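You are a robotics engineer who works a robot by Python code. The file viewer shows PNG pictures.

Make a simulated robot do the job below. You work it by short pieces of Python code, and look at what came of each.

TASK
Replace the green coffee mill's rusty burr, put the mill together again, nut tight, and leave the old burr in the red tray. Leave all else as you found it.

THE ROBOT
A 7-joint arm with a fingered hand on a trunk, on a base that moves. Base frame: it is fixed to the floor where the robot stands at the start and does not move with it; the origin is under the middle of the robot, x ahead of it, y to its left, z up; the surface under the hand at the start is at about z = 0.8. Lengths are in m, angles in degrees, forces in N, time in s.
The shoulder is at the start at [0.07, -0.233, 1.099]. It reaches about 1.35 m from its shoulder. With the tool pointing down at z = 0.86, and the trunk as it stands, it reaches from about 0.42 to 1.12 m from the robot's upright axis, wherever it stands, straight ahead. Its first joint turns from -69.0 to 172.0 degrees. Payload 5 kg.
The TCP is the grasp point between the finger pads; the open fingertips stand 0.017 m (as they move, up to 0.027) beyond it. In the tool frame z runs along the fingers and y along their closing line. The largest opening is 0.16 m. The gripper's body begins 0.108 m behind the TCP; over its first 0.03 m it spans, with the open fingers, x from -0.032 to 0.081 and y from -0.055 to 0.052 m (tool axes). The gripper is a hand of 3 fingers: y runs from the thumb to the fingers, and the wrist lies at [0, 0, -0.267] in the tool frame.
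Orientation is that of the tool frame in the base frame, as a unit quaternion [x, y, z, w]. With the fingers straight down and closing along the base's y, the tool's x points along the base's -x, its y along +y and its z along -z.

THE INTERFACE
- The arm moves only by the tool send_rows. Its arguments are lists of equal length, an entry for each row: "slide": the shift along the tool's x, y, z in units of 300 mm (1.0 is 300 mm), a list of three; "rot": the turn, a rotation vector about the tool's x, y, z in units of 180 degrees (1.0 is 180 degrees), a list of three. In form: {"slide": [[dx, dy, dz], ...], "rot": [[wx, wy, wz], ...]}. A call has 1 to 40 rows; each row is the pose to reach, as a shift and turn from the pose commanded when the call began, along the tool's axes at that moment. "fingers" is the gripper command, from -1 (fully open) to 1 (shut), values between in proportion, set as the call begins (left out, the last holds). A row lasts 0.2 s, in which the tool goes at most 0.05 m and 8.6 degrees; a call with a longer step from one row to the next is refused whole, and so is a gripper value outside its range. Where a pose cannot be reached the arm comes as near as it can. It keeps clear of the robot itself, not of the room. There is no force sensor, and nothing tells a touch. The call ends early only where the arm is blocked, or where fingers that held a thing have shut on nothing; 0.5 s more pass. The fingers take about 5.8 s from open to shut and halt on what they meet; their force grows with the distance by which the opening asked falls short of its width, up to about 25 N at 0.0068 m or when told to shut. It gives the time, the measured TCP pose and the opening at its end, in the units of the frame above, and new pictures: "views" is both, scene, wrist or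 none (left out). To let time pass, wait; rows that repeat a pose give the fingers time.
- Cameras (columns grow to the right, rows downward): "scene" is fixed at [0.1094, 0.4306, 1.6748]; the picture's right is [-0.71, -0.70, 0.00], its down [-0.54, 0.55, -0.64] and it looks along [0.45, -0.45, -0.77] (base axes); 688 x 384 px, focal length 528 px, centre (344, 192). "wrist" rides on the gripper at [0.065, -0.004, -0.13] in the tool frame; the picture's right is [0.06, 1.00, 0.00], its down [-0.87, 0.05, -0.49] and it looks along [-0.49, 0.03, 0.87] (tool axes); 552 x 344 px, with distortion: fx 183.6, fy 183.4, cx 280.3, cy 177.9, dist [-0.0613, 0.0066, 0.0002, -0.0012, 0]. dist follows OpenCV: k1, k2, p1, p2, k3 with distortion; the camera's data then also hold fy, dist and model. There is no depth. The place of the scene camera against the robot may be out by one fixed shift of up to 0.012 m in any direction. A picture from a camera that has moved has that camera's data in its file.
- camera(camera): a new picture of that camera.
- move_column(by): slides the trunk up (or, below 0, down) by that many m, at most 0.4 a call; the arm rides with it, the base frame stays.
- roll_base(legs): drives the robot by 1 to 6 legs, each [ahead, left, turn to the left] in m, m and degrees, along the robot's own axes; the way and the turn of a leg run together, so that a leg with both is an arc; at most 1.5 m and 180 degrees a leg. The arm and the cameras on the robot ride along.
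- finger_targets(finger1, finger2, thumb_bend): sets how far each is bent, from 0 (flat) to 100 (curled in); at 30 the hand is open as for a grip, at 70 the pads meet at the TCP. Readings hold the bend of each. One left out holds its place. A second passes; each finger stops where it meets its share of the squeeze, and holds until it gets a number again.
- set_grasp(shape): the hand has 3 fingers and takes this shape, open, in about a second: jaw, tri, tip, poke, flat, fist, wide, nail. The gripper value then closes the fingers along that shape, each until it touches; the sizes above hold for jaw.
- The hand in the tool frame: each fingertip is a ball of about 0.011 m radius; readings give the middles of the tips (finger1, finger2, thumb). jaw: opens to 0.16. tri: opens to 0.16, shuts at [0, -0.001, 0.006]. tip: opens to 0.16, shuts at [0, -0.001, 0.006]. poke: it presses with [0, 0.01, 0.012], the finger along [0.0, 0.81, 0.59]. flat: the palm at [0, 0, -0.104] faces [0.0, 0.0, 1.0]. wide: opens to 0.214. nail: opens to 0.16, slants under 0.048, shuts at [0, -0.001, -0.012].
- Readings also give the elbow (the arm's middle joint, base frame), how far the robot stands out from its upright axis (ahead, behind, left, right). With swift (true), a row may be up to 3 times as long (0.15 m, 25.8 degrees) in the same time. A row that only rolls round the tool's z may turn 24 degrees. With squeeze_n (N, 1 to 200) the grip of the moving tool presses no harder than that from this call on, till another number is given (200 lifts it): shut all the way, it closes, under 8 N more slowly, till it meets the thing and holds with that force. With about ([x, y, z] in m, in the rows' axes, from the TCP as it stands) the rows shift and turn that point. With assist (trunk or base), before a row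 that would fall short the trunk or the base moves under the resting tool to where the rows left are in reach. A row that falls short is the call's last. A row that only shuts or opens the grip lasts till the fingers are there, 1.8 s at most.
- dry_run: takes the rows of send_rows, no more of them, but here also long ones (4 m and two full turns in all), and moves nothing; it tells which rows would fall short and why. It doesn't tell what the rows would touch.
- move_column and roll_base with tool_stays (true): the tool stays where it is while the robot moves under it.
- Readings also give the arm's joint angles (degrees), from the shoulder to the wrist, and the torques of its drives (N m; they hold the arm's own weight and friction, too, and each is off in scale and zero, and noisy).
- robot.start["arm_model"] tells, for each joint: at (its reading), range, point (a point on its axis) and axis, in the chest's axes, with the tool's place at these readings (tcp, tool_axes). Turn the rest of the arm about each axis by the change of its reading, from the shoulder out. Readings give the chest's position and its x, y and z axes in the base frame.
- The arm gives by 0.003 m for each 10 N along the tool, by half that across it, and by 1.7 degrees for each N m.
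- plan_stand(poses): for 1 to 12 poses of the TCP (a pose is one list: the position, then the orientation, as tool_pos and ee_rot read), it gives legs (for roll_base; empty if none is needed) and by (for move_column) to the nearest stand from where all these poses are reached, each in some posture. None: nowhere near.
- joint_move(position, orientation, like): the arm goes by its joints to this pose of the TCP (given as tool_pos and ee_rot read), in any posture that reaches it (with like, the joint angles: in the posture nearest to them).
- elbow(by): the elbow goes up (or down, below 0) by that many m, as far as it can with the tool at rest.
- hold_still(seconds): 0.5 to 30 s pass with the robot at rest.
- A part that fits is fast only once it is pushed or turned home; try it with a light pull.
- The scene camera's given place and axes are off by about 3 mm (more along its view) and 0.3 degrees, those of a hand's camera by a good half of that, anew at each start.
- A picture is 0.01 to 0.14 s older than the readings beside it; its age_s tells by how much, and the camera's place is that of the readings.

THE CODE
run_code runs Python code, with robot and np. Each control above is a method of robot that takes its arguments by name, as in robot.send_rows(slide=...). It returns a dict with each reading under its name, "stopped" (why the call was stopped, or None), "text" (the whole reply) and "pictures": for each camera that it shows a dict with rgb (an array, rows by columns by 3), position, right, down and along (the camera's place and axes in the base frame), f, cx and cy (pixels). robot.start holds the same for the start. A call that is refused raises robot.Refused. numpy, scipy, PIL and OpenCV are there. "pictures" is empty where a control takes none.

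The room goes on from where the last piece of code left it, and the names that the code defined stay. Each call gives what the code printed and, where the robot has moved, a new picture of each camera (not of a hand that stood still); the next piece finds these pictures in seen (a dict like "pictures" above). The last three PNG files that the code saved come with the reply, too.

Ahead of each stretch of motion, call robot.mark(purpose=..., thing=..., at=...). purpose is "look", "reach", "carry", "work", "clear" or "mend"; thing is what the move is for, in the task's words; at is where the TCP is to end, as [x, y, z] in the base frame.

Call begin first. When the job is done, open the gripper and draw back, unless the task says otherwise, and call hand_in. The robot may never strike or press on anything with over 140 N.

Request:
begin()

```text
The code runs in /workdir/runs/start0.
time_s: 0.0
tool_pos: [0.3962, 0.3657, 1.107]
ee_rot: [0.001, 1.0, 0.0, -0.001]
grip_width: 0.1599
shape: jaw
bend: [30.0, 30.0, 30.0]
fingertips: [[0.0148, 0.0895, 0.0068], [-0.015, 0.0903, 0.0068], [-0.0001, -0.0916, 0.0052]]
joint angles: [133.6, -13.1, -81.6, 96.5, -80.5, 41.3, 116.5]
joint torques: [31.98, 21.46, 12.5, -10.57, 0.28, 0.16, -0.02]
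elbow: [0.4562, -0.0672, 1.4758]
trunk travel left (down, up): [-0.489, 0.451]
robot x, y, heading: [-0.0027, -0.0003, 0.1]
stands out: [0.559, 0.28, 0.469, 0.316]
chest position: [0.0039, -0.0004, 1.0986]
chest axes: [[1.0, 0.0, -0.0033], [0.0, 1.0, 0.0], [0.0033, 0.0, 1.0]]
at 0 s; pictures: scene, wrist
```

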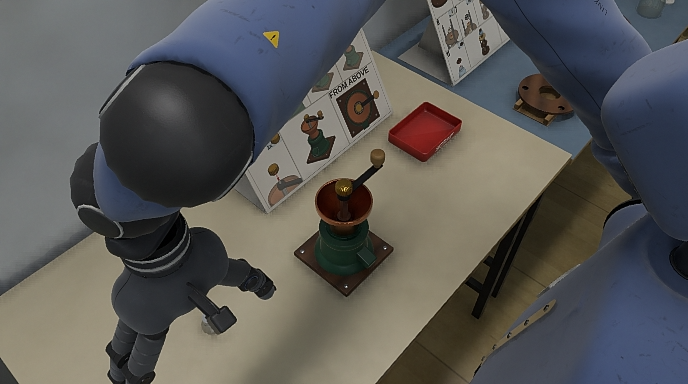

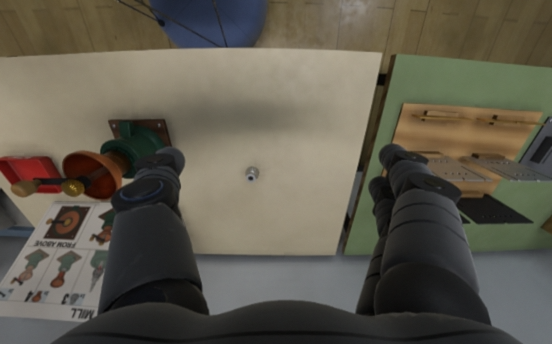

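```python
from PIL import Image
import cv2
s=robot.start
print(s.keys())
for k,v in s.items():
    if k not in('pictures','text'): print(k,v)
for k,p in s['pictures'].items():
    print(k,{a:b for a,b in p.items() if a!='rgb'})
def crop(p,box,sc,name):
    im=Image.fromarray(p['rgb'] if isinstance(p,dict) else p).crop(box); im=im.resize((int(im.width*sc),int(im.height*sc)),Image.LANCZOS); im.save(name)
crop(s['pictures']['scene'],(230,20,480,310),4,'a.png')
crop(s['pictures']['wrist'],(0,100,280,330),4,'b.png')
```

```text
dict_keys(['stopped', 'text', 'time_s', 'tool_pos', 'ee_rot', 'grip_width', 'shape', 'bend', 'fingertips', 'joint angles', 'joint torques', 'elbow', 'trunk travel left (down, up)', 'robot x, y, heading', 'stands out', 'chest position', 'chest axes', 'pictures', 'arm_model'])
stopped None
time_s 0.0
tool_pos [0.3962, 0.3657, 1.107]
ee_rot [0.001, 1.0, 0.0, -0.001]
grip_width 0.1599
shape jaw
bend [30.0, 30.0, 30.0]
fingertips [[0.0148, 0.0895, 0.0068], [-0.015, 0.0903, 0.0068], [-0.0001, -0.0916, 0.0052]]
joint angles [133.6, -13.1, -81.6, 96.5, -80.5, 41.3, 116.5]
joint torques [31.98, 21.46, 12.5, -10.57, 0.28, 0.16, -0.02]
elbow [0.4562, -0.0672, 1.4758]
trunk travel left (down, up) [-0.489, 0.451]
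robot x, y, heading [-0.0027, -0.0003, 0.1]
stands out [0.559, 0.28, 0.469, 0.316]
chest position [0.0039, -0.0004, 1.0986]
chest axes [[1.0, 0.0, -0.0033], [0.0, 1.0, 0.0], [0.0033, 0.0, 1.0]]
arm_model {'at': [133.57, -13.15, -81.55, 96.54, -80.5, 41.28, 116.51], 'range': [[-66.0, 170.0], [-23.0, 147.0], [-147.0, 147.0], [2.0, 144.0], [-84.0, 84.0], [-115.0, 115.0], [-172.0, 172.0]], 'point': [[0.0664, -0.1453, 0.0007], [0.0664, -0.2333, 0.0007], [0.1849, -0.1949, 0.1142], [0.4514, -0.0692, 0.3771], [0.3314, 0.3384, 0.3488], [0.3874, 0.3662, 0.2783], [0.3877, 0.3662, 0.2233]], 'axis': [[0.0, -1.0, 0.0], [0.6916, 0.0, -0.7223], [0.7033, 0.2274, 0.6735], [-0.66, -0.1431, 0.7375], [0.6687, 0.3356, 0.6635], [-0.4467, 0.8947, -0.0023], [0.0056, 0.0002, -1.0]], 'slides': [False, False, False, False, False, False, False], 'tcp': [0.3889, 0.3662, 0.0115], 'tool_axes': [[-1.0, -0.0003, -0.0056], [-0.0003, 1.0, 0.0002], [0.0056, 0.0002, -1.0]]}
scene {'position': array([0.1094, 0.4306, 1.6748]), 'right': array([-0.7117, -0.7025,  0.    ]), 'down': array([-0.542 ,  0.5491, -0.6362]), 'along': array([ 0.4469, -0.4528, -0.7716]), 'f': 527.5, 'cx': 344.0, 'cy': 192.0, 'age_s': 0.122}
wrist {'position': array([0.3303, 0.3606, 1.2368]), 'right': array([-6.33e-02,  9.98e-01, -3.00e-04]), 'down': array([0.8704, 0.0554, 0.4892]), 'along': array([ 0.4883,  0.0307, -0.8721]), 'f': 183.6, 'cx': 280.3, 'cy': 177.9, 'fy': 183.4, 'dist': array([-0.0613,  0.0066,  0.0002, -0.0012,  0.    ]), 'model': 'radial', 'age_s': 0.117}
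at 0 s; pictures: a.png, b.png
```

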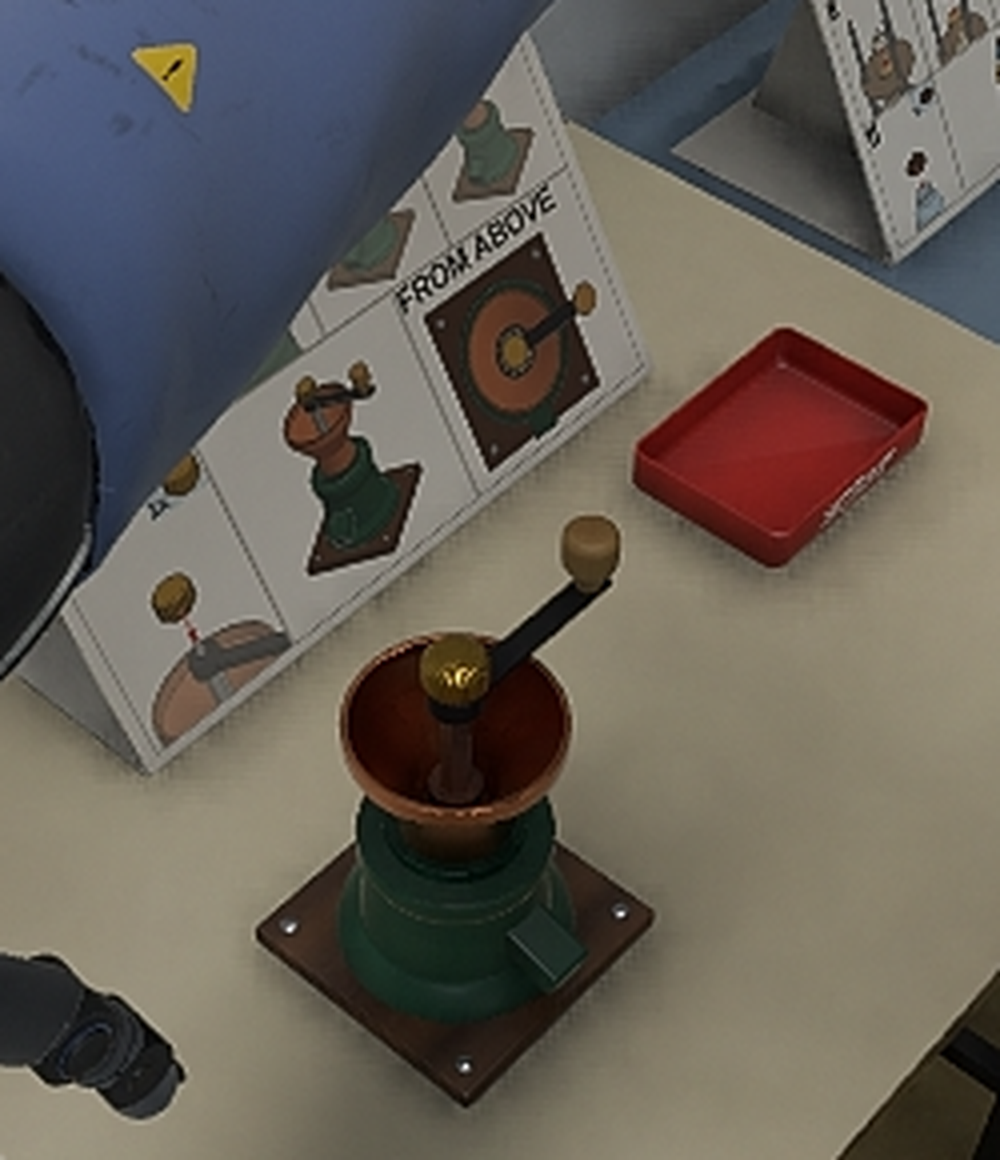

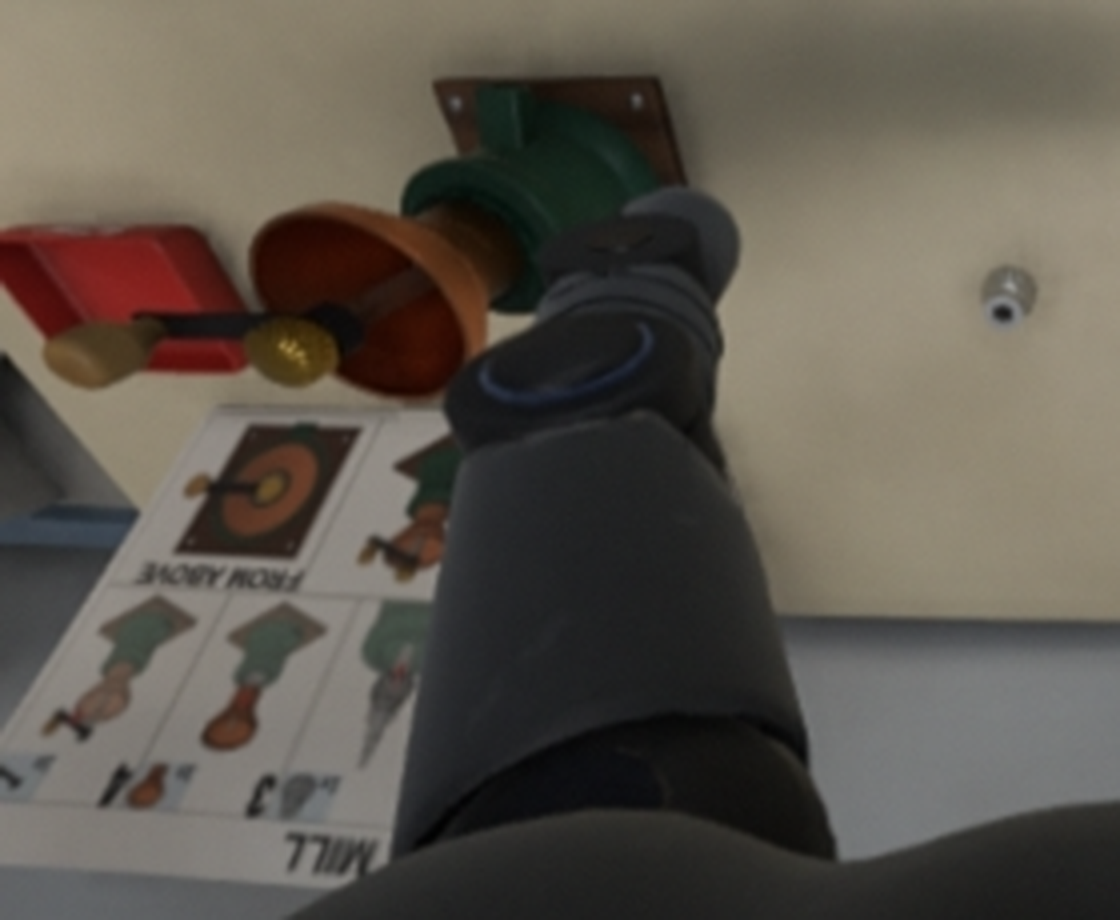

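```python
from scipy.spatial.transform import Rotation as R
def ray(p,u,v):
    if 'dist' in p:
        K=np.array([[p['f'],0,p['cx']],[0,p['fy'],p['cy']],[0,0,1]])
        x,y=cv2.undistortPointsIter(np.array([[[u,v]]],float),K,np.array(p['dist']),None,None,(3,100,1e-9))[0,0]
    else: x,y=(u-p['cx'])/p['f'],(v-p['cy'])/p['f']
    d=x*np.array(p['right'])+y*np.array(p['down'])+np.array(p['along'])
    return np.array(p['position']),d/np.linalg.norm(d)
def onz(p,u,v,z):
    o,d=ray(p,u,v); return o+d*(z-o[2])/d[2]
def proj(p,X):
    X=np.atleast_2d(X)-np.array(p['position'])
    c=np.stack([X@p['right'],X@p['down'],X@p['along']],1)
    if 'dist' in p:
        K=np.array([[p['f'],0,p['cx']],[0,p['fy'],p['cy']],[0,0,1]])
        return cv2.projectPoints(c,np.zeros(3),np.zeros(3),K,np.array(p['dist']))[0][:,0]
    return np.stack([p['cx']+p['f']*c[:,0]/c[:,2],p['cy']+p['f']*c[:,1]/c[:,2]],1)
def tri(*obs):
    A=np.zeros((3,3));b=np.zeros(3);rs=[]
    for p,u,v in obs:
        o,d=ray(p,u,v);M=np.eye(3)-np.outer(d,d);A+=M;b+=M@o;rs.append((o,M))
    X=np.linalg.solve(A,b)
    return X.round(4),[round(float(np.linalg.norm(M@(X-o))),4) for o,M in rs]
S0=s['pictures']['scene'];W0=s['pictures']['wrist']
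def sa(x,y): return (S0,230+x/4-.5,20+y/4-.5)
def wa(x,y): return (W0,x/4-.5,100+y/4-.5)
print('nut',tri(sa(455,668),wa(292,350)))
print('knob',tri(sa(591,540),wa(80,356)))
print('screw near left',tri(sa(465,1066),wa(637,101)))
print('screw near right',tri(sa(620,911),wa(456,103)))
print('corner',tri(sa(466,1097),wa(657,77)), tri(sa(655,911),wa(433,80)))
print('burr',onz(*wa(1008,292),0.8))
for xy in [(786,328),(929,402),(776,541),(634,447)]: print('tray',onz(*sa(*xy),0.825))
for xy in [(150,772),(652,372)]: print('card',onz(*sa(*xy),0.8))
print(onz(*sa(289,926),0.812))
crop(S0,(170,280,270,360),8,'a.png')
crop(W0,(222,145,282,205),14,'b.png')
crop(S0,(300,135,400,255),9,'c.png')
```

```text
nut (array([0.5058, 0.0273, 0.9999]), [0.0033, 0.0033])
knob (array([ 0.5075, -0.0581,  1.0117]), [0.0036, 0.0036])
screw near left (array([0.4427, 0.0875, 0.8219]), [0.0021, 0.0021])
screw near right (array([ 0.4492, -0.0265,  0.8195]), [0.0024, 0.0024])
corner (array([0.431 , 0.0985, 0.8181]), [0.0041, 0.0041]) (array([ 0.4375, -0.0394,  0.8167]), [0.0032, 0.0032])
burr [0.56315594 0.29770742 0.8       ]
tray [ 0.6600518  -0.41119343  0.825     ]
tray [ 0.55866097 -0.41895056  0.825     ]
tray [ 0.55134569 -0.26808022  0.825     ]
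tray [ 0.65695095 -0.26867337  0.825     ]
card [0.69132739 0.06927071 0.8       ]
card [ 0.70900404 -0.3463623   0.8       ]
[0.56322358 0.0875129  0.812     ]
at 0 s; pictures: a.png, b.png, c.png
```

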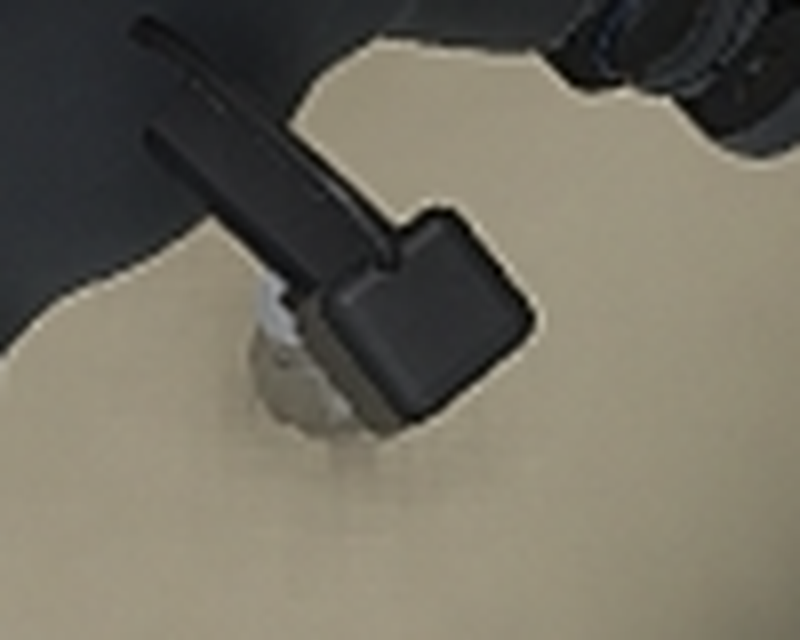

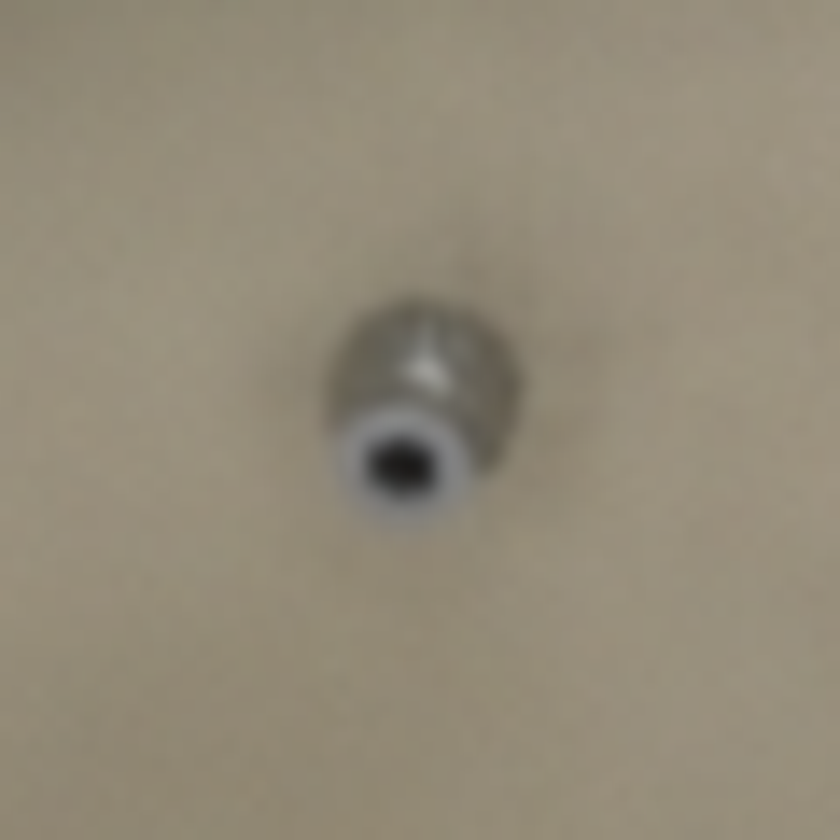

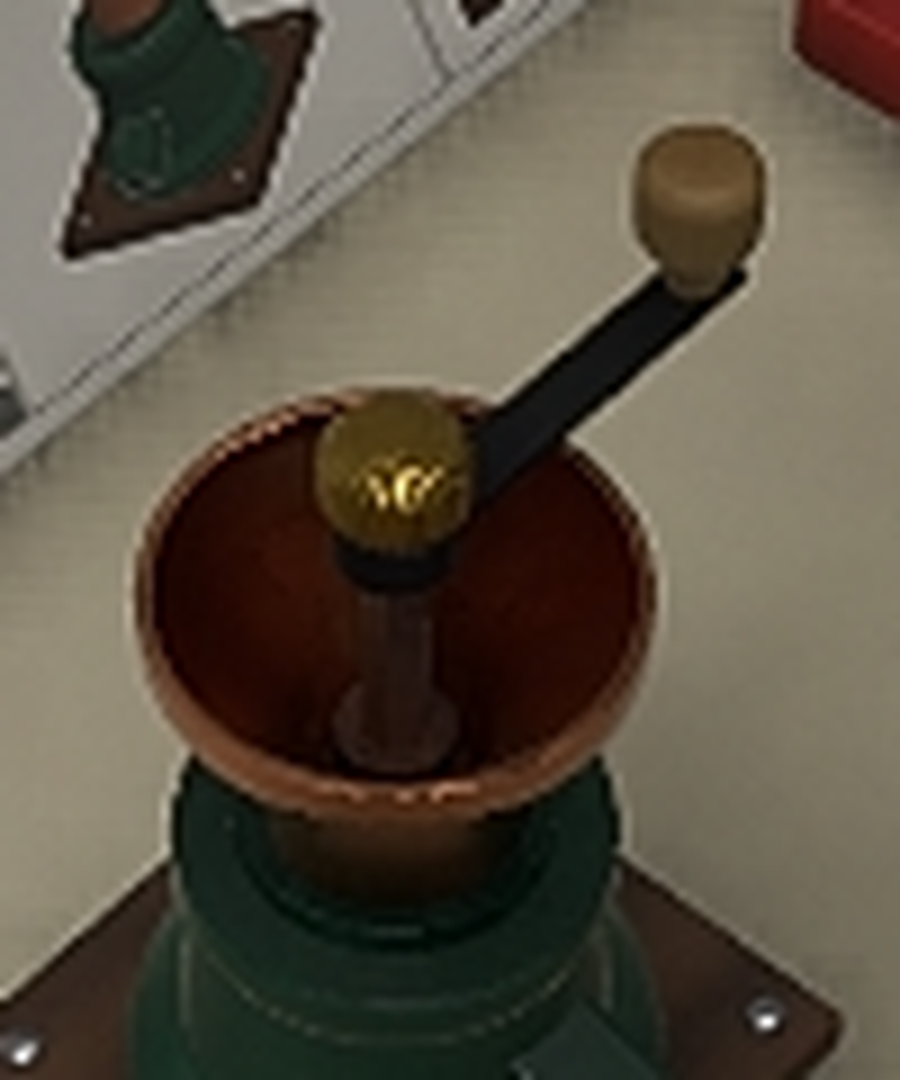

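```python
R0=R.from_quat([0,1,0,0])
def ori(yaw): return R.from_euler('z',yaw,degrees=True)*R0
class C: pass
C.p=np.array(s['tool_pos']);C.R=R.from_quat(s['ee_rot']);C.yaw=0.;C.last=s
def yaw_of(q):
    M=(R.from_quat(q)*R0.inv()); return M.as_euler('zyx',degrees=True).round(2)
def show(r):
    print('t',r['time_s'],'stop',r['stopped'],'pos',r['tool_pos'],'err',((np.array(r['tool_pos'])-C.p)*1000).round(1),'ypr',yaw_of(r['ee_rot']),'cyaw',round(C.yaw,1),'w',r['grip_width'],'\n   q',r['joint angles'],'tq',r['joint torques'],'\n   tips',r['fingertips'],r['bend'],'chest',r['chest position'],'elbow',r['elbow'])
def rows_of(poses):
    sl=[(C.R.inv().apply(p-C.p)/0.3).tolist() for p,r in poses]
    ro=[((C.R.inv()*r).as_rotvec()/np.pi).tolist() for p,r in poses]
    return sl,ro
def path(wps,step=0.03,dang=8.0,nmin=1):
    # wps: (pos,yaw[,step])
    out=[];p0=C.p.copy();y0=C.yaw
    for w in wps:
        p=np.array(w[0],float);y=w[1] if w[1] is not None else y0; st=w[2] if len(w)>2 else step
        n=max(nmin,int(np.ceil(np.linalg.norm(p-p0)/st-1e-6)),int(np.ceil(abs(y-y0)/dang-1e-6)))
        for i in range(1,n+1): out.append((p0+(p-p0)*i/n,y0+(y-y0)*i/n))
        p0,y0=p,y
    return out
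def send(pl,dry=False,quiet=False,**kw):
    poses=[(p,ori(y)) for p,y in pl]
    sl,ro=rows_of(poses)
    if dry:
        r=robot.dry_run(slide=sl,rot=ro);print(r['text']);return r
    r=robot.send_rows(slide=sl,rot=ro,**kw)
    C.p,C.R=poses[-1][0].copy(),poses[-1][1];C.yaw=pl[-1][1];C.last=r
    if not quiet or r['stopped']: show(r)
    if r['stopped']: print(r['text'])
    return r
def fing(w): return float(1-2*w/0.16)
send(path([((0.503,0.028,1.10),-30)]),dry=True);
```

```text
every row is in reach
fingertips at the last pose, as now bent (base frame): [[0.534, 0.114, 1.094], [0.56, 0.099, 1.094], [0.457, -0.051, 1.096]]
at 0 s; pictures: scene, wrist
```

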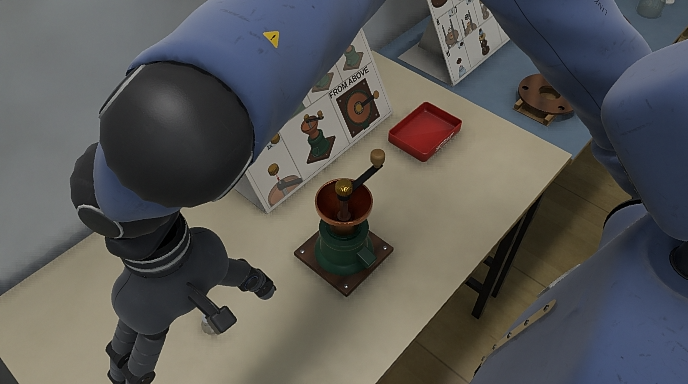

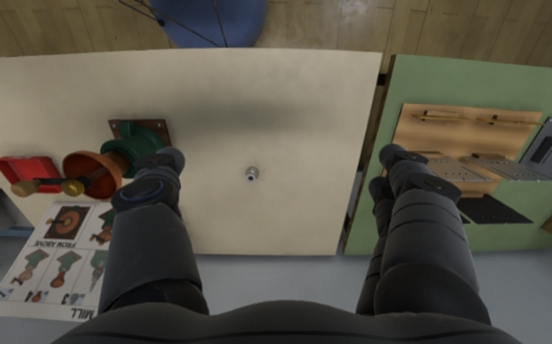

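```python
robot.mark(purpose="reach",thing="the mill's nut",at=[0.503,0.028,1.075])
r=send(path([((0.503,0.028,1.075),-30)],step=0.035),views='both')
S1=r['pictures']['scene'];W1=r['pictures']['wrist']
crop(W1,(130,60,430,330),4,'a.png')
Image.open('a.png').rotate(180).save('a.png')
crop(S1,(130,0,480,350),3,'b.png')
```

```text
t 2.7 stop None pos [0.5037, 0.0263, 1.0762] err [ 0.7 -1.7  1.2] ypr [-29.8  -0.2   0.3] cyaw -30.0 w 0.16 
   q [139.4, 21.5, -100.4, 123.9, -69.0, 41.9, 136.0] tq [34.25, 0.42, 10.59, -11.53, 0.22, 0.22, -0.02] 
   tips [[0.0154, 0.0901, 0.0064], [-0.015, 0.0897, 0.0058], [-0.0001, -0.0916, 0.0052]] [30.0, 30.0, 30.0] chest [0.0045, -0.0043, 1.0991] elbow [0.424, -0.4061, 1.5005]
at 3 s; pictures: scene, wrist, a.png, b.png
```

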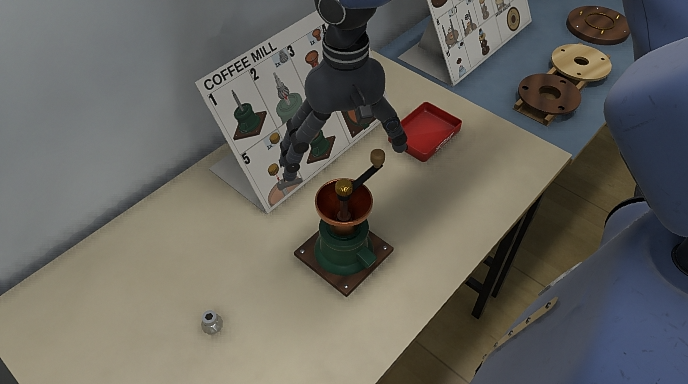

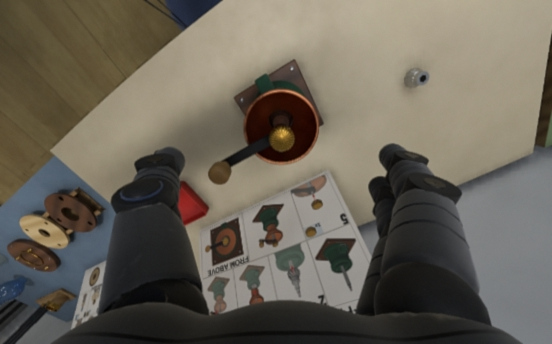

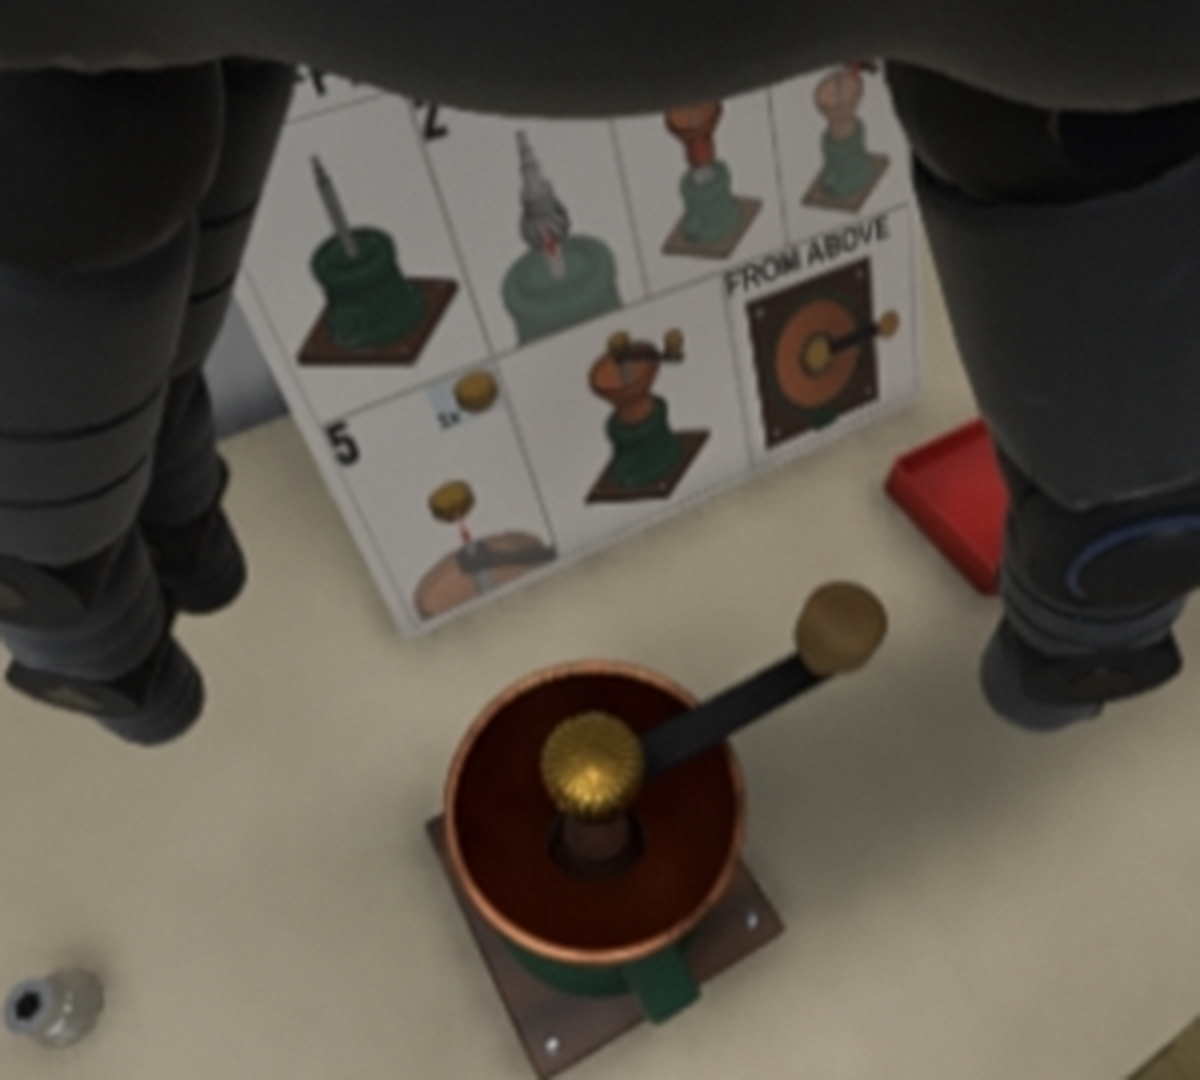

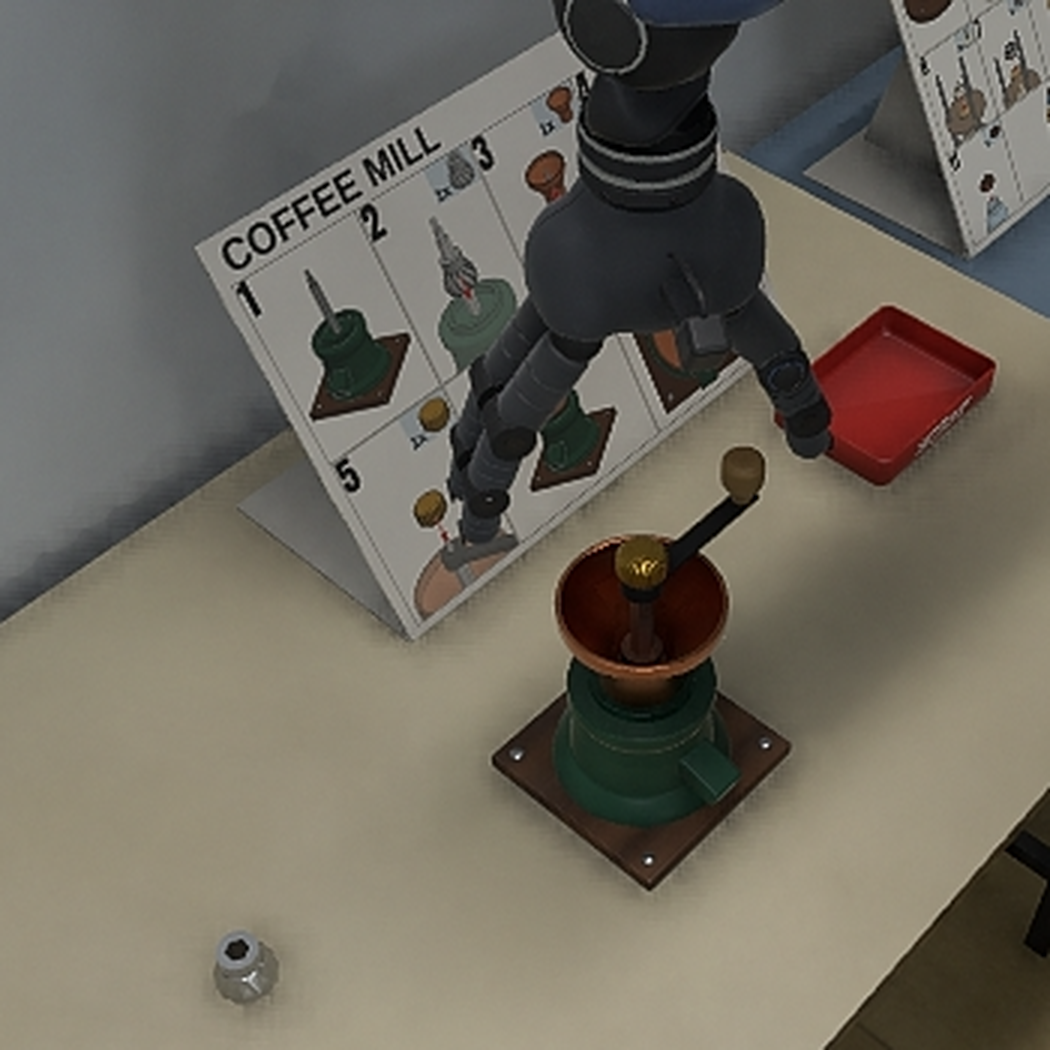

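```python
def avg(cam,n=6):
    ps=[robot.camera(camera=cam)['pictures'][cam] for i in range(n)]
    p=dict(ps[-1]);p['rgb']=np.mean([q['rgb'].astype(float) for q in ps],0).round().astype(np.uint8)
    return p
S1=avg('scene');W1=avg('wrist')
print(np.abs(S1['rgb'].astype(float)-r['pictures']['scene']['rgb']).mean(),S1['position'],W1['position'],r['pictures']['wrist']['position'])
def crop(p,box,sc,name=None,g=0.7):
    a=p['rgb'] if isinstance(p,dict) else p
    a=(255*(a/255.)**g).astype(np.uint8)
    im=Image.fromarray(a).crop(box); im=im.resize((int(im.width*sc),int(im.height*sc)),Image.BICUBIC)
    if name: im.save(name)
    return im
crop(S1,(192,302,232,342),20,'a.png')
crop(S1,(200,30,330,210),6,'b.png')
crop(W1,(200,50,340,190),8,'c.png')
```

```text
0.6188908066860465 [0.1094 0.4306 1.6748] [0.4442 0.0553 1.2063] [0.4442 0.0553 1.2063]
at 3 s; pictures: a.png, b.png, c.png
```

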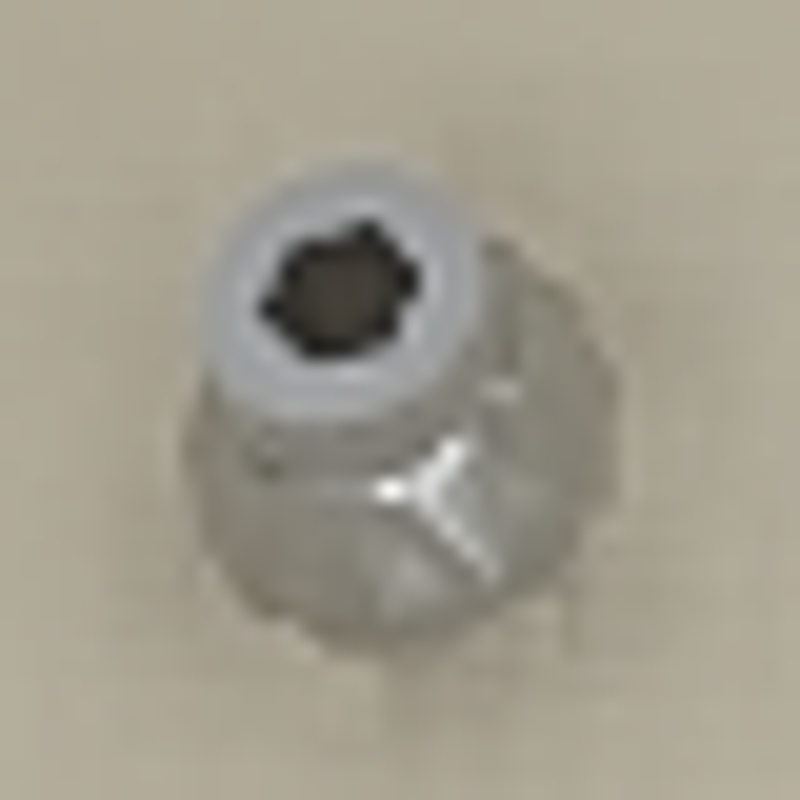

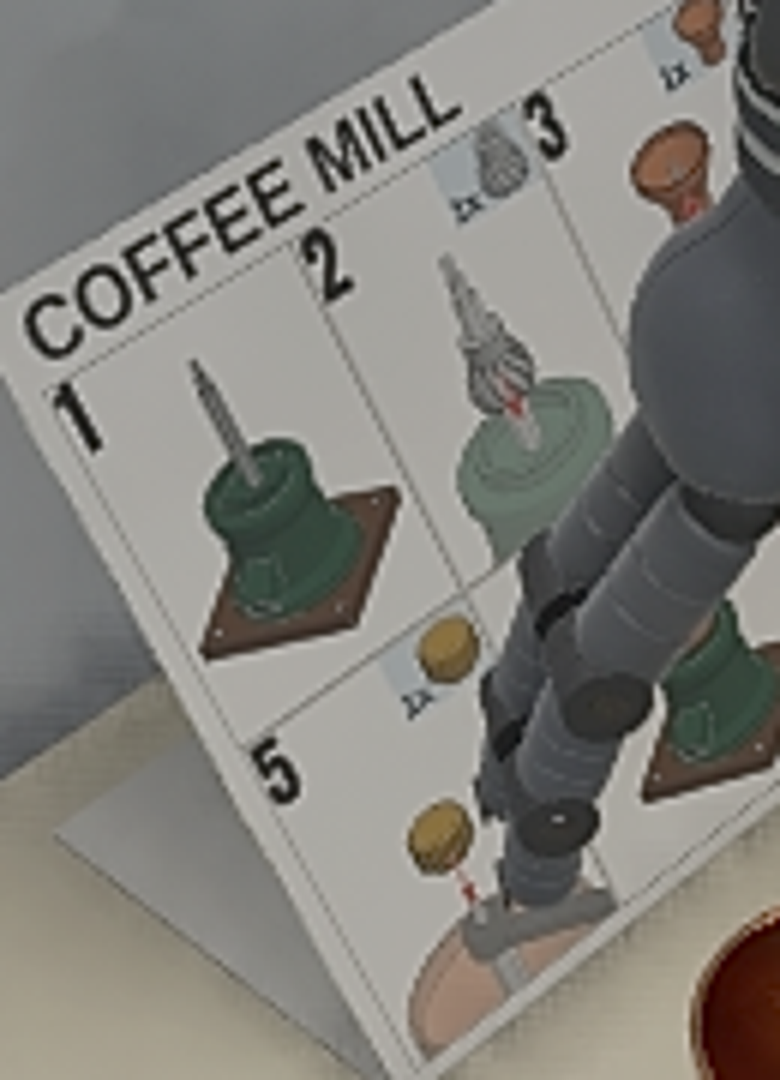

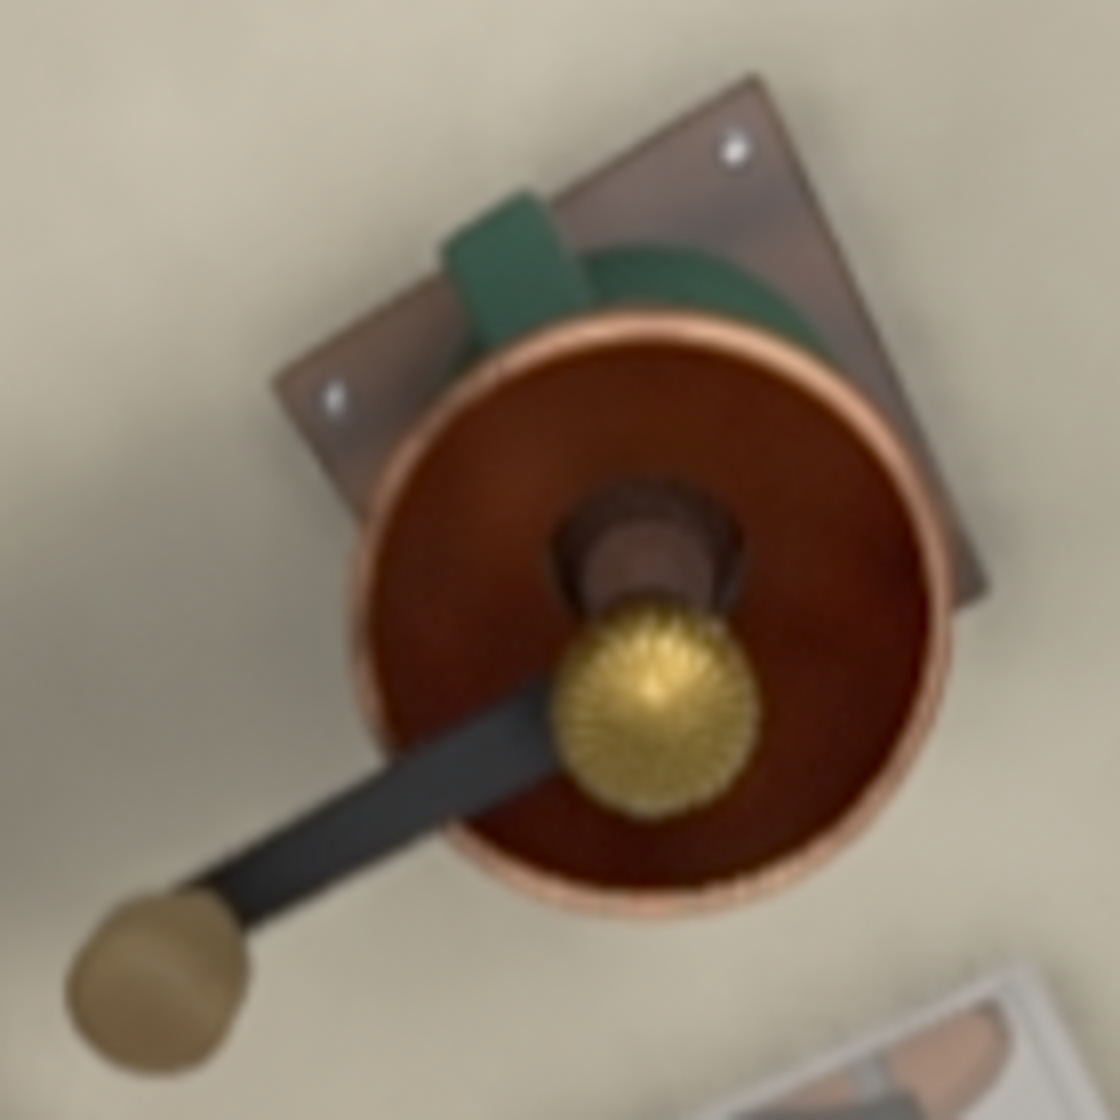

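```python
def cp(p,x0,y0,sc): return lambda x,y:(p,x0+x/sc-.5,y0+y/sc-.5)
w1=cp(W1,200,50,8); sc_=cp(S1,300,135,9); sb=cp(S1,192,302,20); wb0=cp(W0,222,145,14)
w1r=lambda x,y:(W1,130+(1200-x)/4-.5,60+(1080-y)/4-.5)
P={'nut':[sc_(394,472),wa(292,351),w1(655,711)],
'sNL':[sa(465,1066),wa(637,101),w1(735,150)],
'sNR':[sa(620,911),wa(456,103),w1(335,399)],
'knob':[sc_(699,195),wa(86,355),w1(156,985)],
'burr':[sb(340,290),wb0(402,465),w1r(27,1006)]}
for k,o in P.items(): print(k,tri(*o),'WW',tri(*o[1:]),'SW1',tri(o[0],o[2]))
def circ(c,r,n=72):
    a=np.linspace(0,2*np.pi,n);return np.array(c)+r*np.stack([np.cos(a),np.sin(a),0*a],1)
def overlay(p,box,sc,curves,name,g=0.7):
    im=np.array(crop(p,box,sc,g=g))
    for X in curves:
        uv=(proj(p,X)+.5-np.array(box[:2]))*sc
        if len(uv)==1: cv2.drawMarker(im,tuple(uv[0].round().astype(int).tolist()),(0,255,255),0,12,1)
        else: cv2.polylines(im,[(uv*16).round().astype(np.int32)],False,(0,255,255),1,cv2.LINE_AA,4)
    if name: Image.fromarray(im).save(name)
    return im
def tipsw(r): return R.from_quat(r['ee_rot']).apply(np.array(r['fingertips']))+r['tool_pos']
def ball(p,c,rad=0.011):
    d=c-p['position'];d/=np.linalg.norm(d);a=np.cross(d,[1,0,0.1]);a/=np.linalg.norm(a);b=np.cross(d,a);t=np.linspace(0,2*np.pi,40)[:,None]
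    return c+rad*(np.cos(t)*a+np.sin(t)*b)
R1=r
overlay(S1,(265,100,425,240),7,[ball(S1,c) for c in tipsw(r)],'a.png');
```

```text
nut (array([0.5037, 0.0295, 1.0019]), [0.0034, 0.0024, 0.0012]) WW (array([0.5025, 0.029 , 1.0001]), [0.0005, 0.0005]) SW1 (array([0.5027, 0.0311, 1.0072]), [0.002, 0.002])
sNL (array([0.4441, 0.0833, 0.8151]), [0.0031, 0.0017, 0.0021]) WW (array([0.443 , 0.0823, 0.812 ]), [0.0005, 0.0005]) SW1 (array([0.4444, 0.0833, 0.8182]), [0.0024, 0.0024])
sNR (array([ 0.4494, -0.0286,  0.8174]), [0.003, 0.0022, 0.0016]) WW (array([ 0.4484, -0.0306,  0.8133]), [0.0002, 0.0002]) SW1 (array([ 0.4492, -0.0271,  0.8235]), [0.0017, 0.0017])
knob (array([ 0.5053, -0.055 ,  1.0116]), [0.0032, 0.0023, 0.001]) WW (array([ 0.5045, -0.0565,  1.0095]), [0.0004, 0.0004]) SW1 (array([ 0.5001, -0.046 ,  1.0262]), [0.0008, 0.0008])
burr (array([0.5624, 0.2994, 0.8344]), [0.0047, 0.0022, 0.0025]) WW (array([0.5605, 0.299 , 0.8331]), [0.0001, 0.0001]) SW1 (array([0.5632, 0.2994, 0.8353]), [0.0036, 0.0036])
at 3 s; pictures: a.png
```

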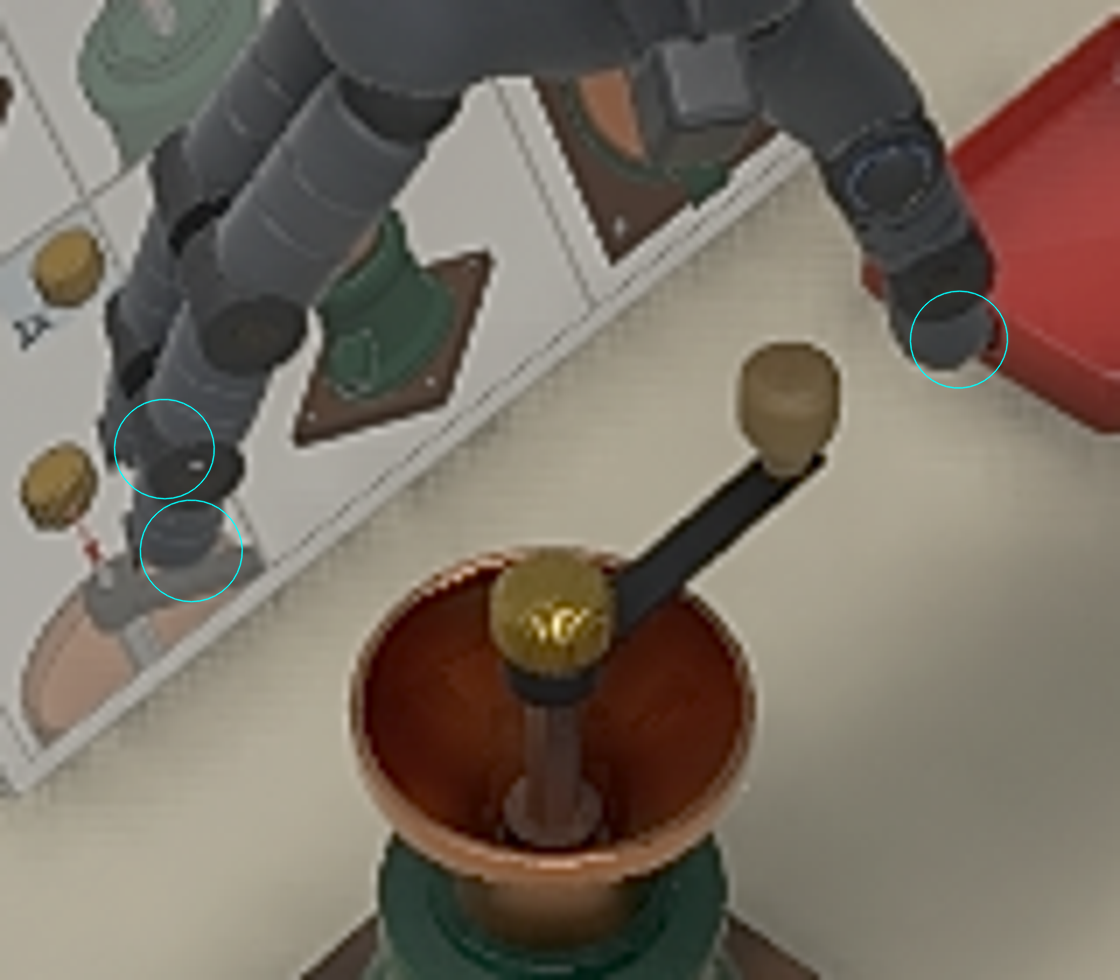

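```python
from scipy.optimize import least_squares
def fixS(p,x):
    q=dict(p);Rr=R.from_rotvec(x[3:6]);q['position']=np.array(p['position'])+x[:3]
    for k in('right','down','along'): q[k]=Rr.apply(p[k])
    return q
PW={k:tri(*o[1:])[0] for k,o in P.items()}
def res(x):
    q=fixS(S1,x);e=[(proj(q,PW[k])[0]-np.array(P[k][0][1:]))/0.5 for k in P]
    return np.concatenate(e+[x[:3]/0.007,x[3:]/0.005])
o=least_squares(res,np.zeros(6),x_scale=0.005);XS=o.x;print(XS,o.fun.round(1))
Sc=fixS(S1,XS)
AX=np.array([0.5025,0.029])
cv=[circ([*AX,z],rr) for z,rr in[(0.962,0.05),(1.004,0.015),(0.992,0.015),(0.978,0.011),(0.885,0.046),(0.918,0.0125)]]
overlay(Sc,(290,135,410,300),7,cv+[ball(Sc,c) for c in tipsw(r)],'a.png');
overlay(W1,(200,50,340,190),7,cv,'b.png');
overlay(W0,(0,110,180,210),7,cv,'c.png');
```

```text
[-0.00320192 -0.00102934 -0.00320306 -0.00136917  0.00253486  0.0019831 ] [-0.2  0.2 -0.4 -0.2 -0.1  0.1  0.3 -0.4  0.5  0.4 -0.5 -0.1 -0.5 -0.3
  0.5  0.4]
at 3 s; pictures: a.png, b.png, c.png
```

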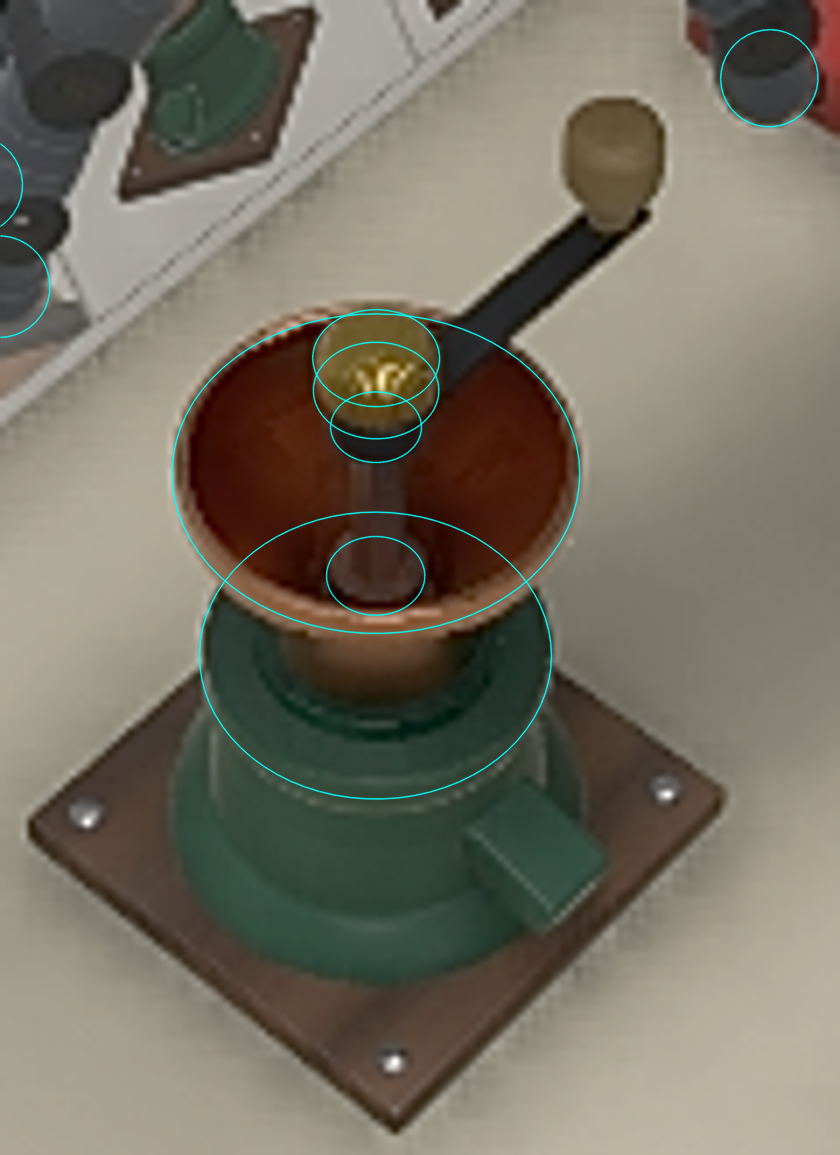

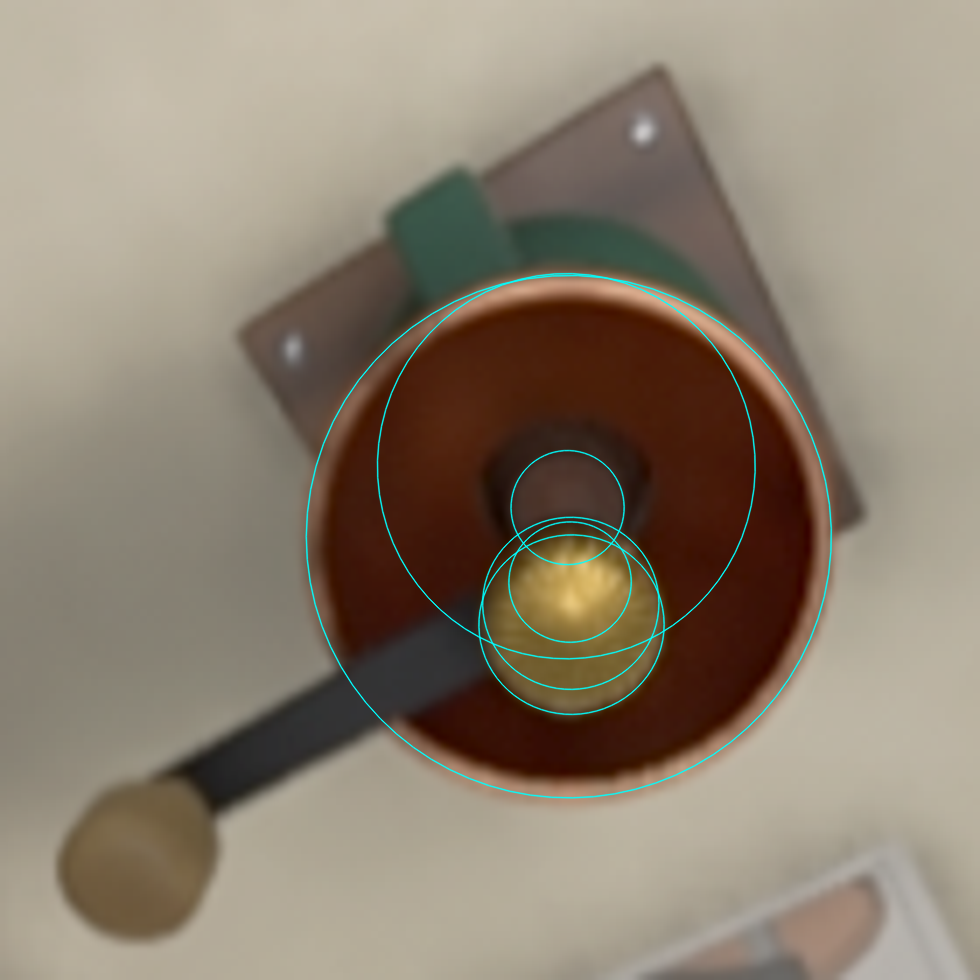

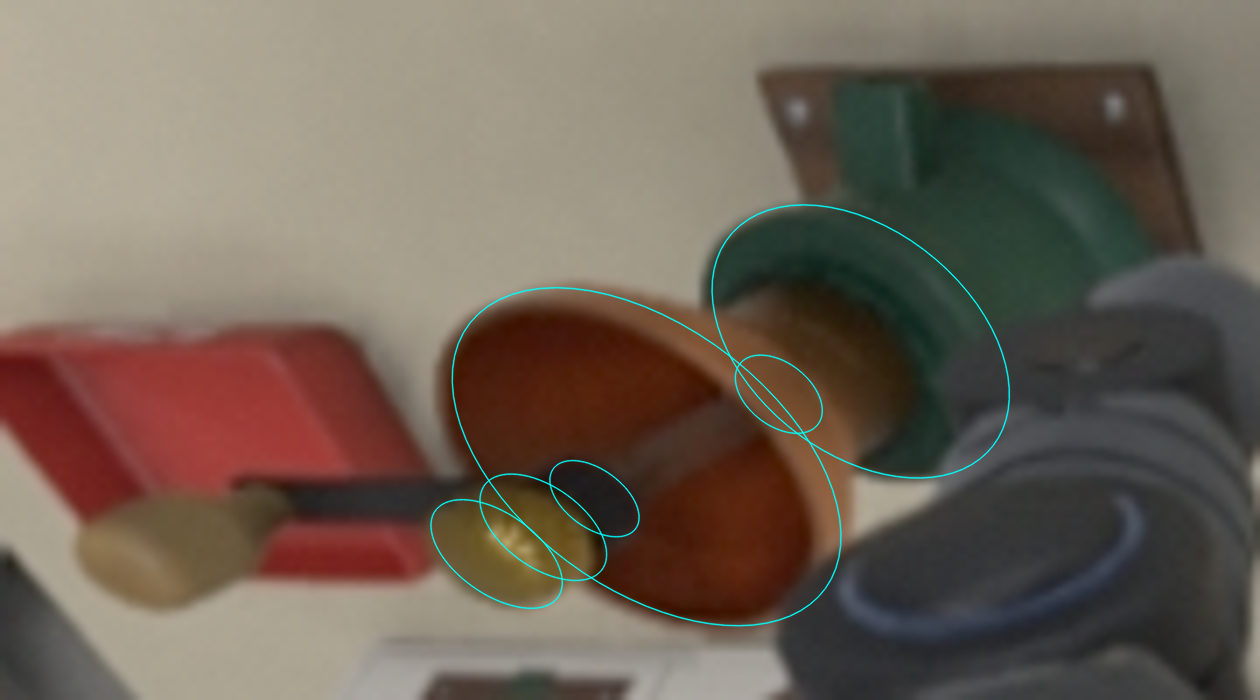

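```python
def rect(c,ang,l0,l1,hw,z):
    d=np.array([np.cos(np.radians(ang)),np.sin(np.radians(ang))]);n=np.array([-d[1],d[0]])
    return np.array([[*(np.array(c[:2])+a*d+b*n),z] for a,b in[(l0,-hw),(l1,-hw),(l1,hw),(l0,hw),(l0,-hw)]])
ang=-88.5;kn=AX+0.085*np.array([np.cos(np.radians(ang)),np.sin(np.radians(ang))])
cv=[rect(AX,ang,0,0.09,0.007,0.990),rect(AX,ang,0,0.09,0.007,0.984),circ([*kn,1.018],0.012)]
a=overlay(Sc,(325,140,395,210),14,cv,'a.png',g=0.5);
b=overlay(W1,(200,115,305,190),10,cv,'b.png',g=0.5);
c=overlay(W0,(5,160,105,210),12,cv,None,g=0.5);
Image.fromarray(np.vstack([c,np.array(crop(W0,(5,160,105,210),12,g=0.5))])).save('c.png')
```

```text
at 3 s; pictures: a.png, b.png, c.png
```

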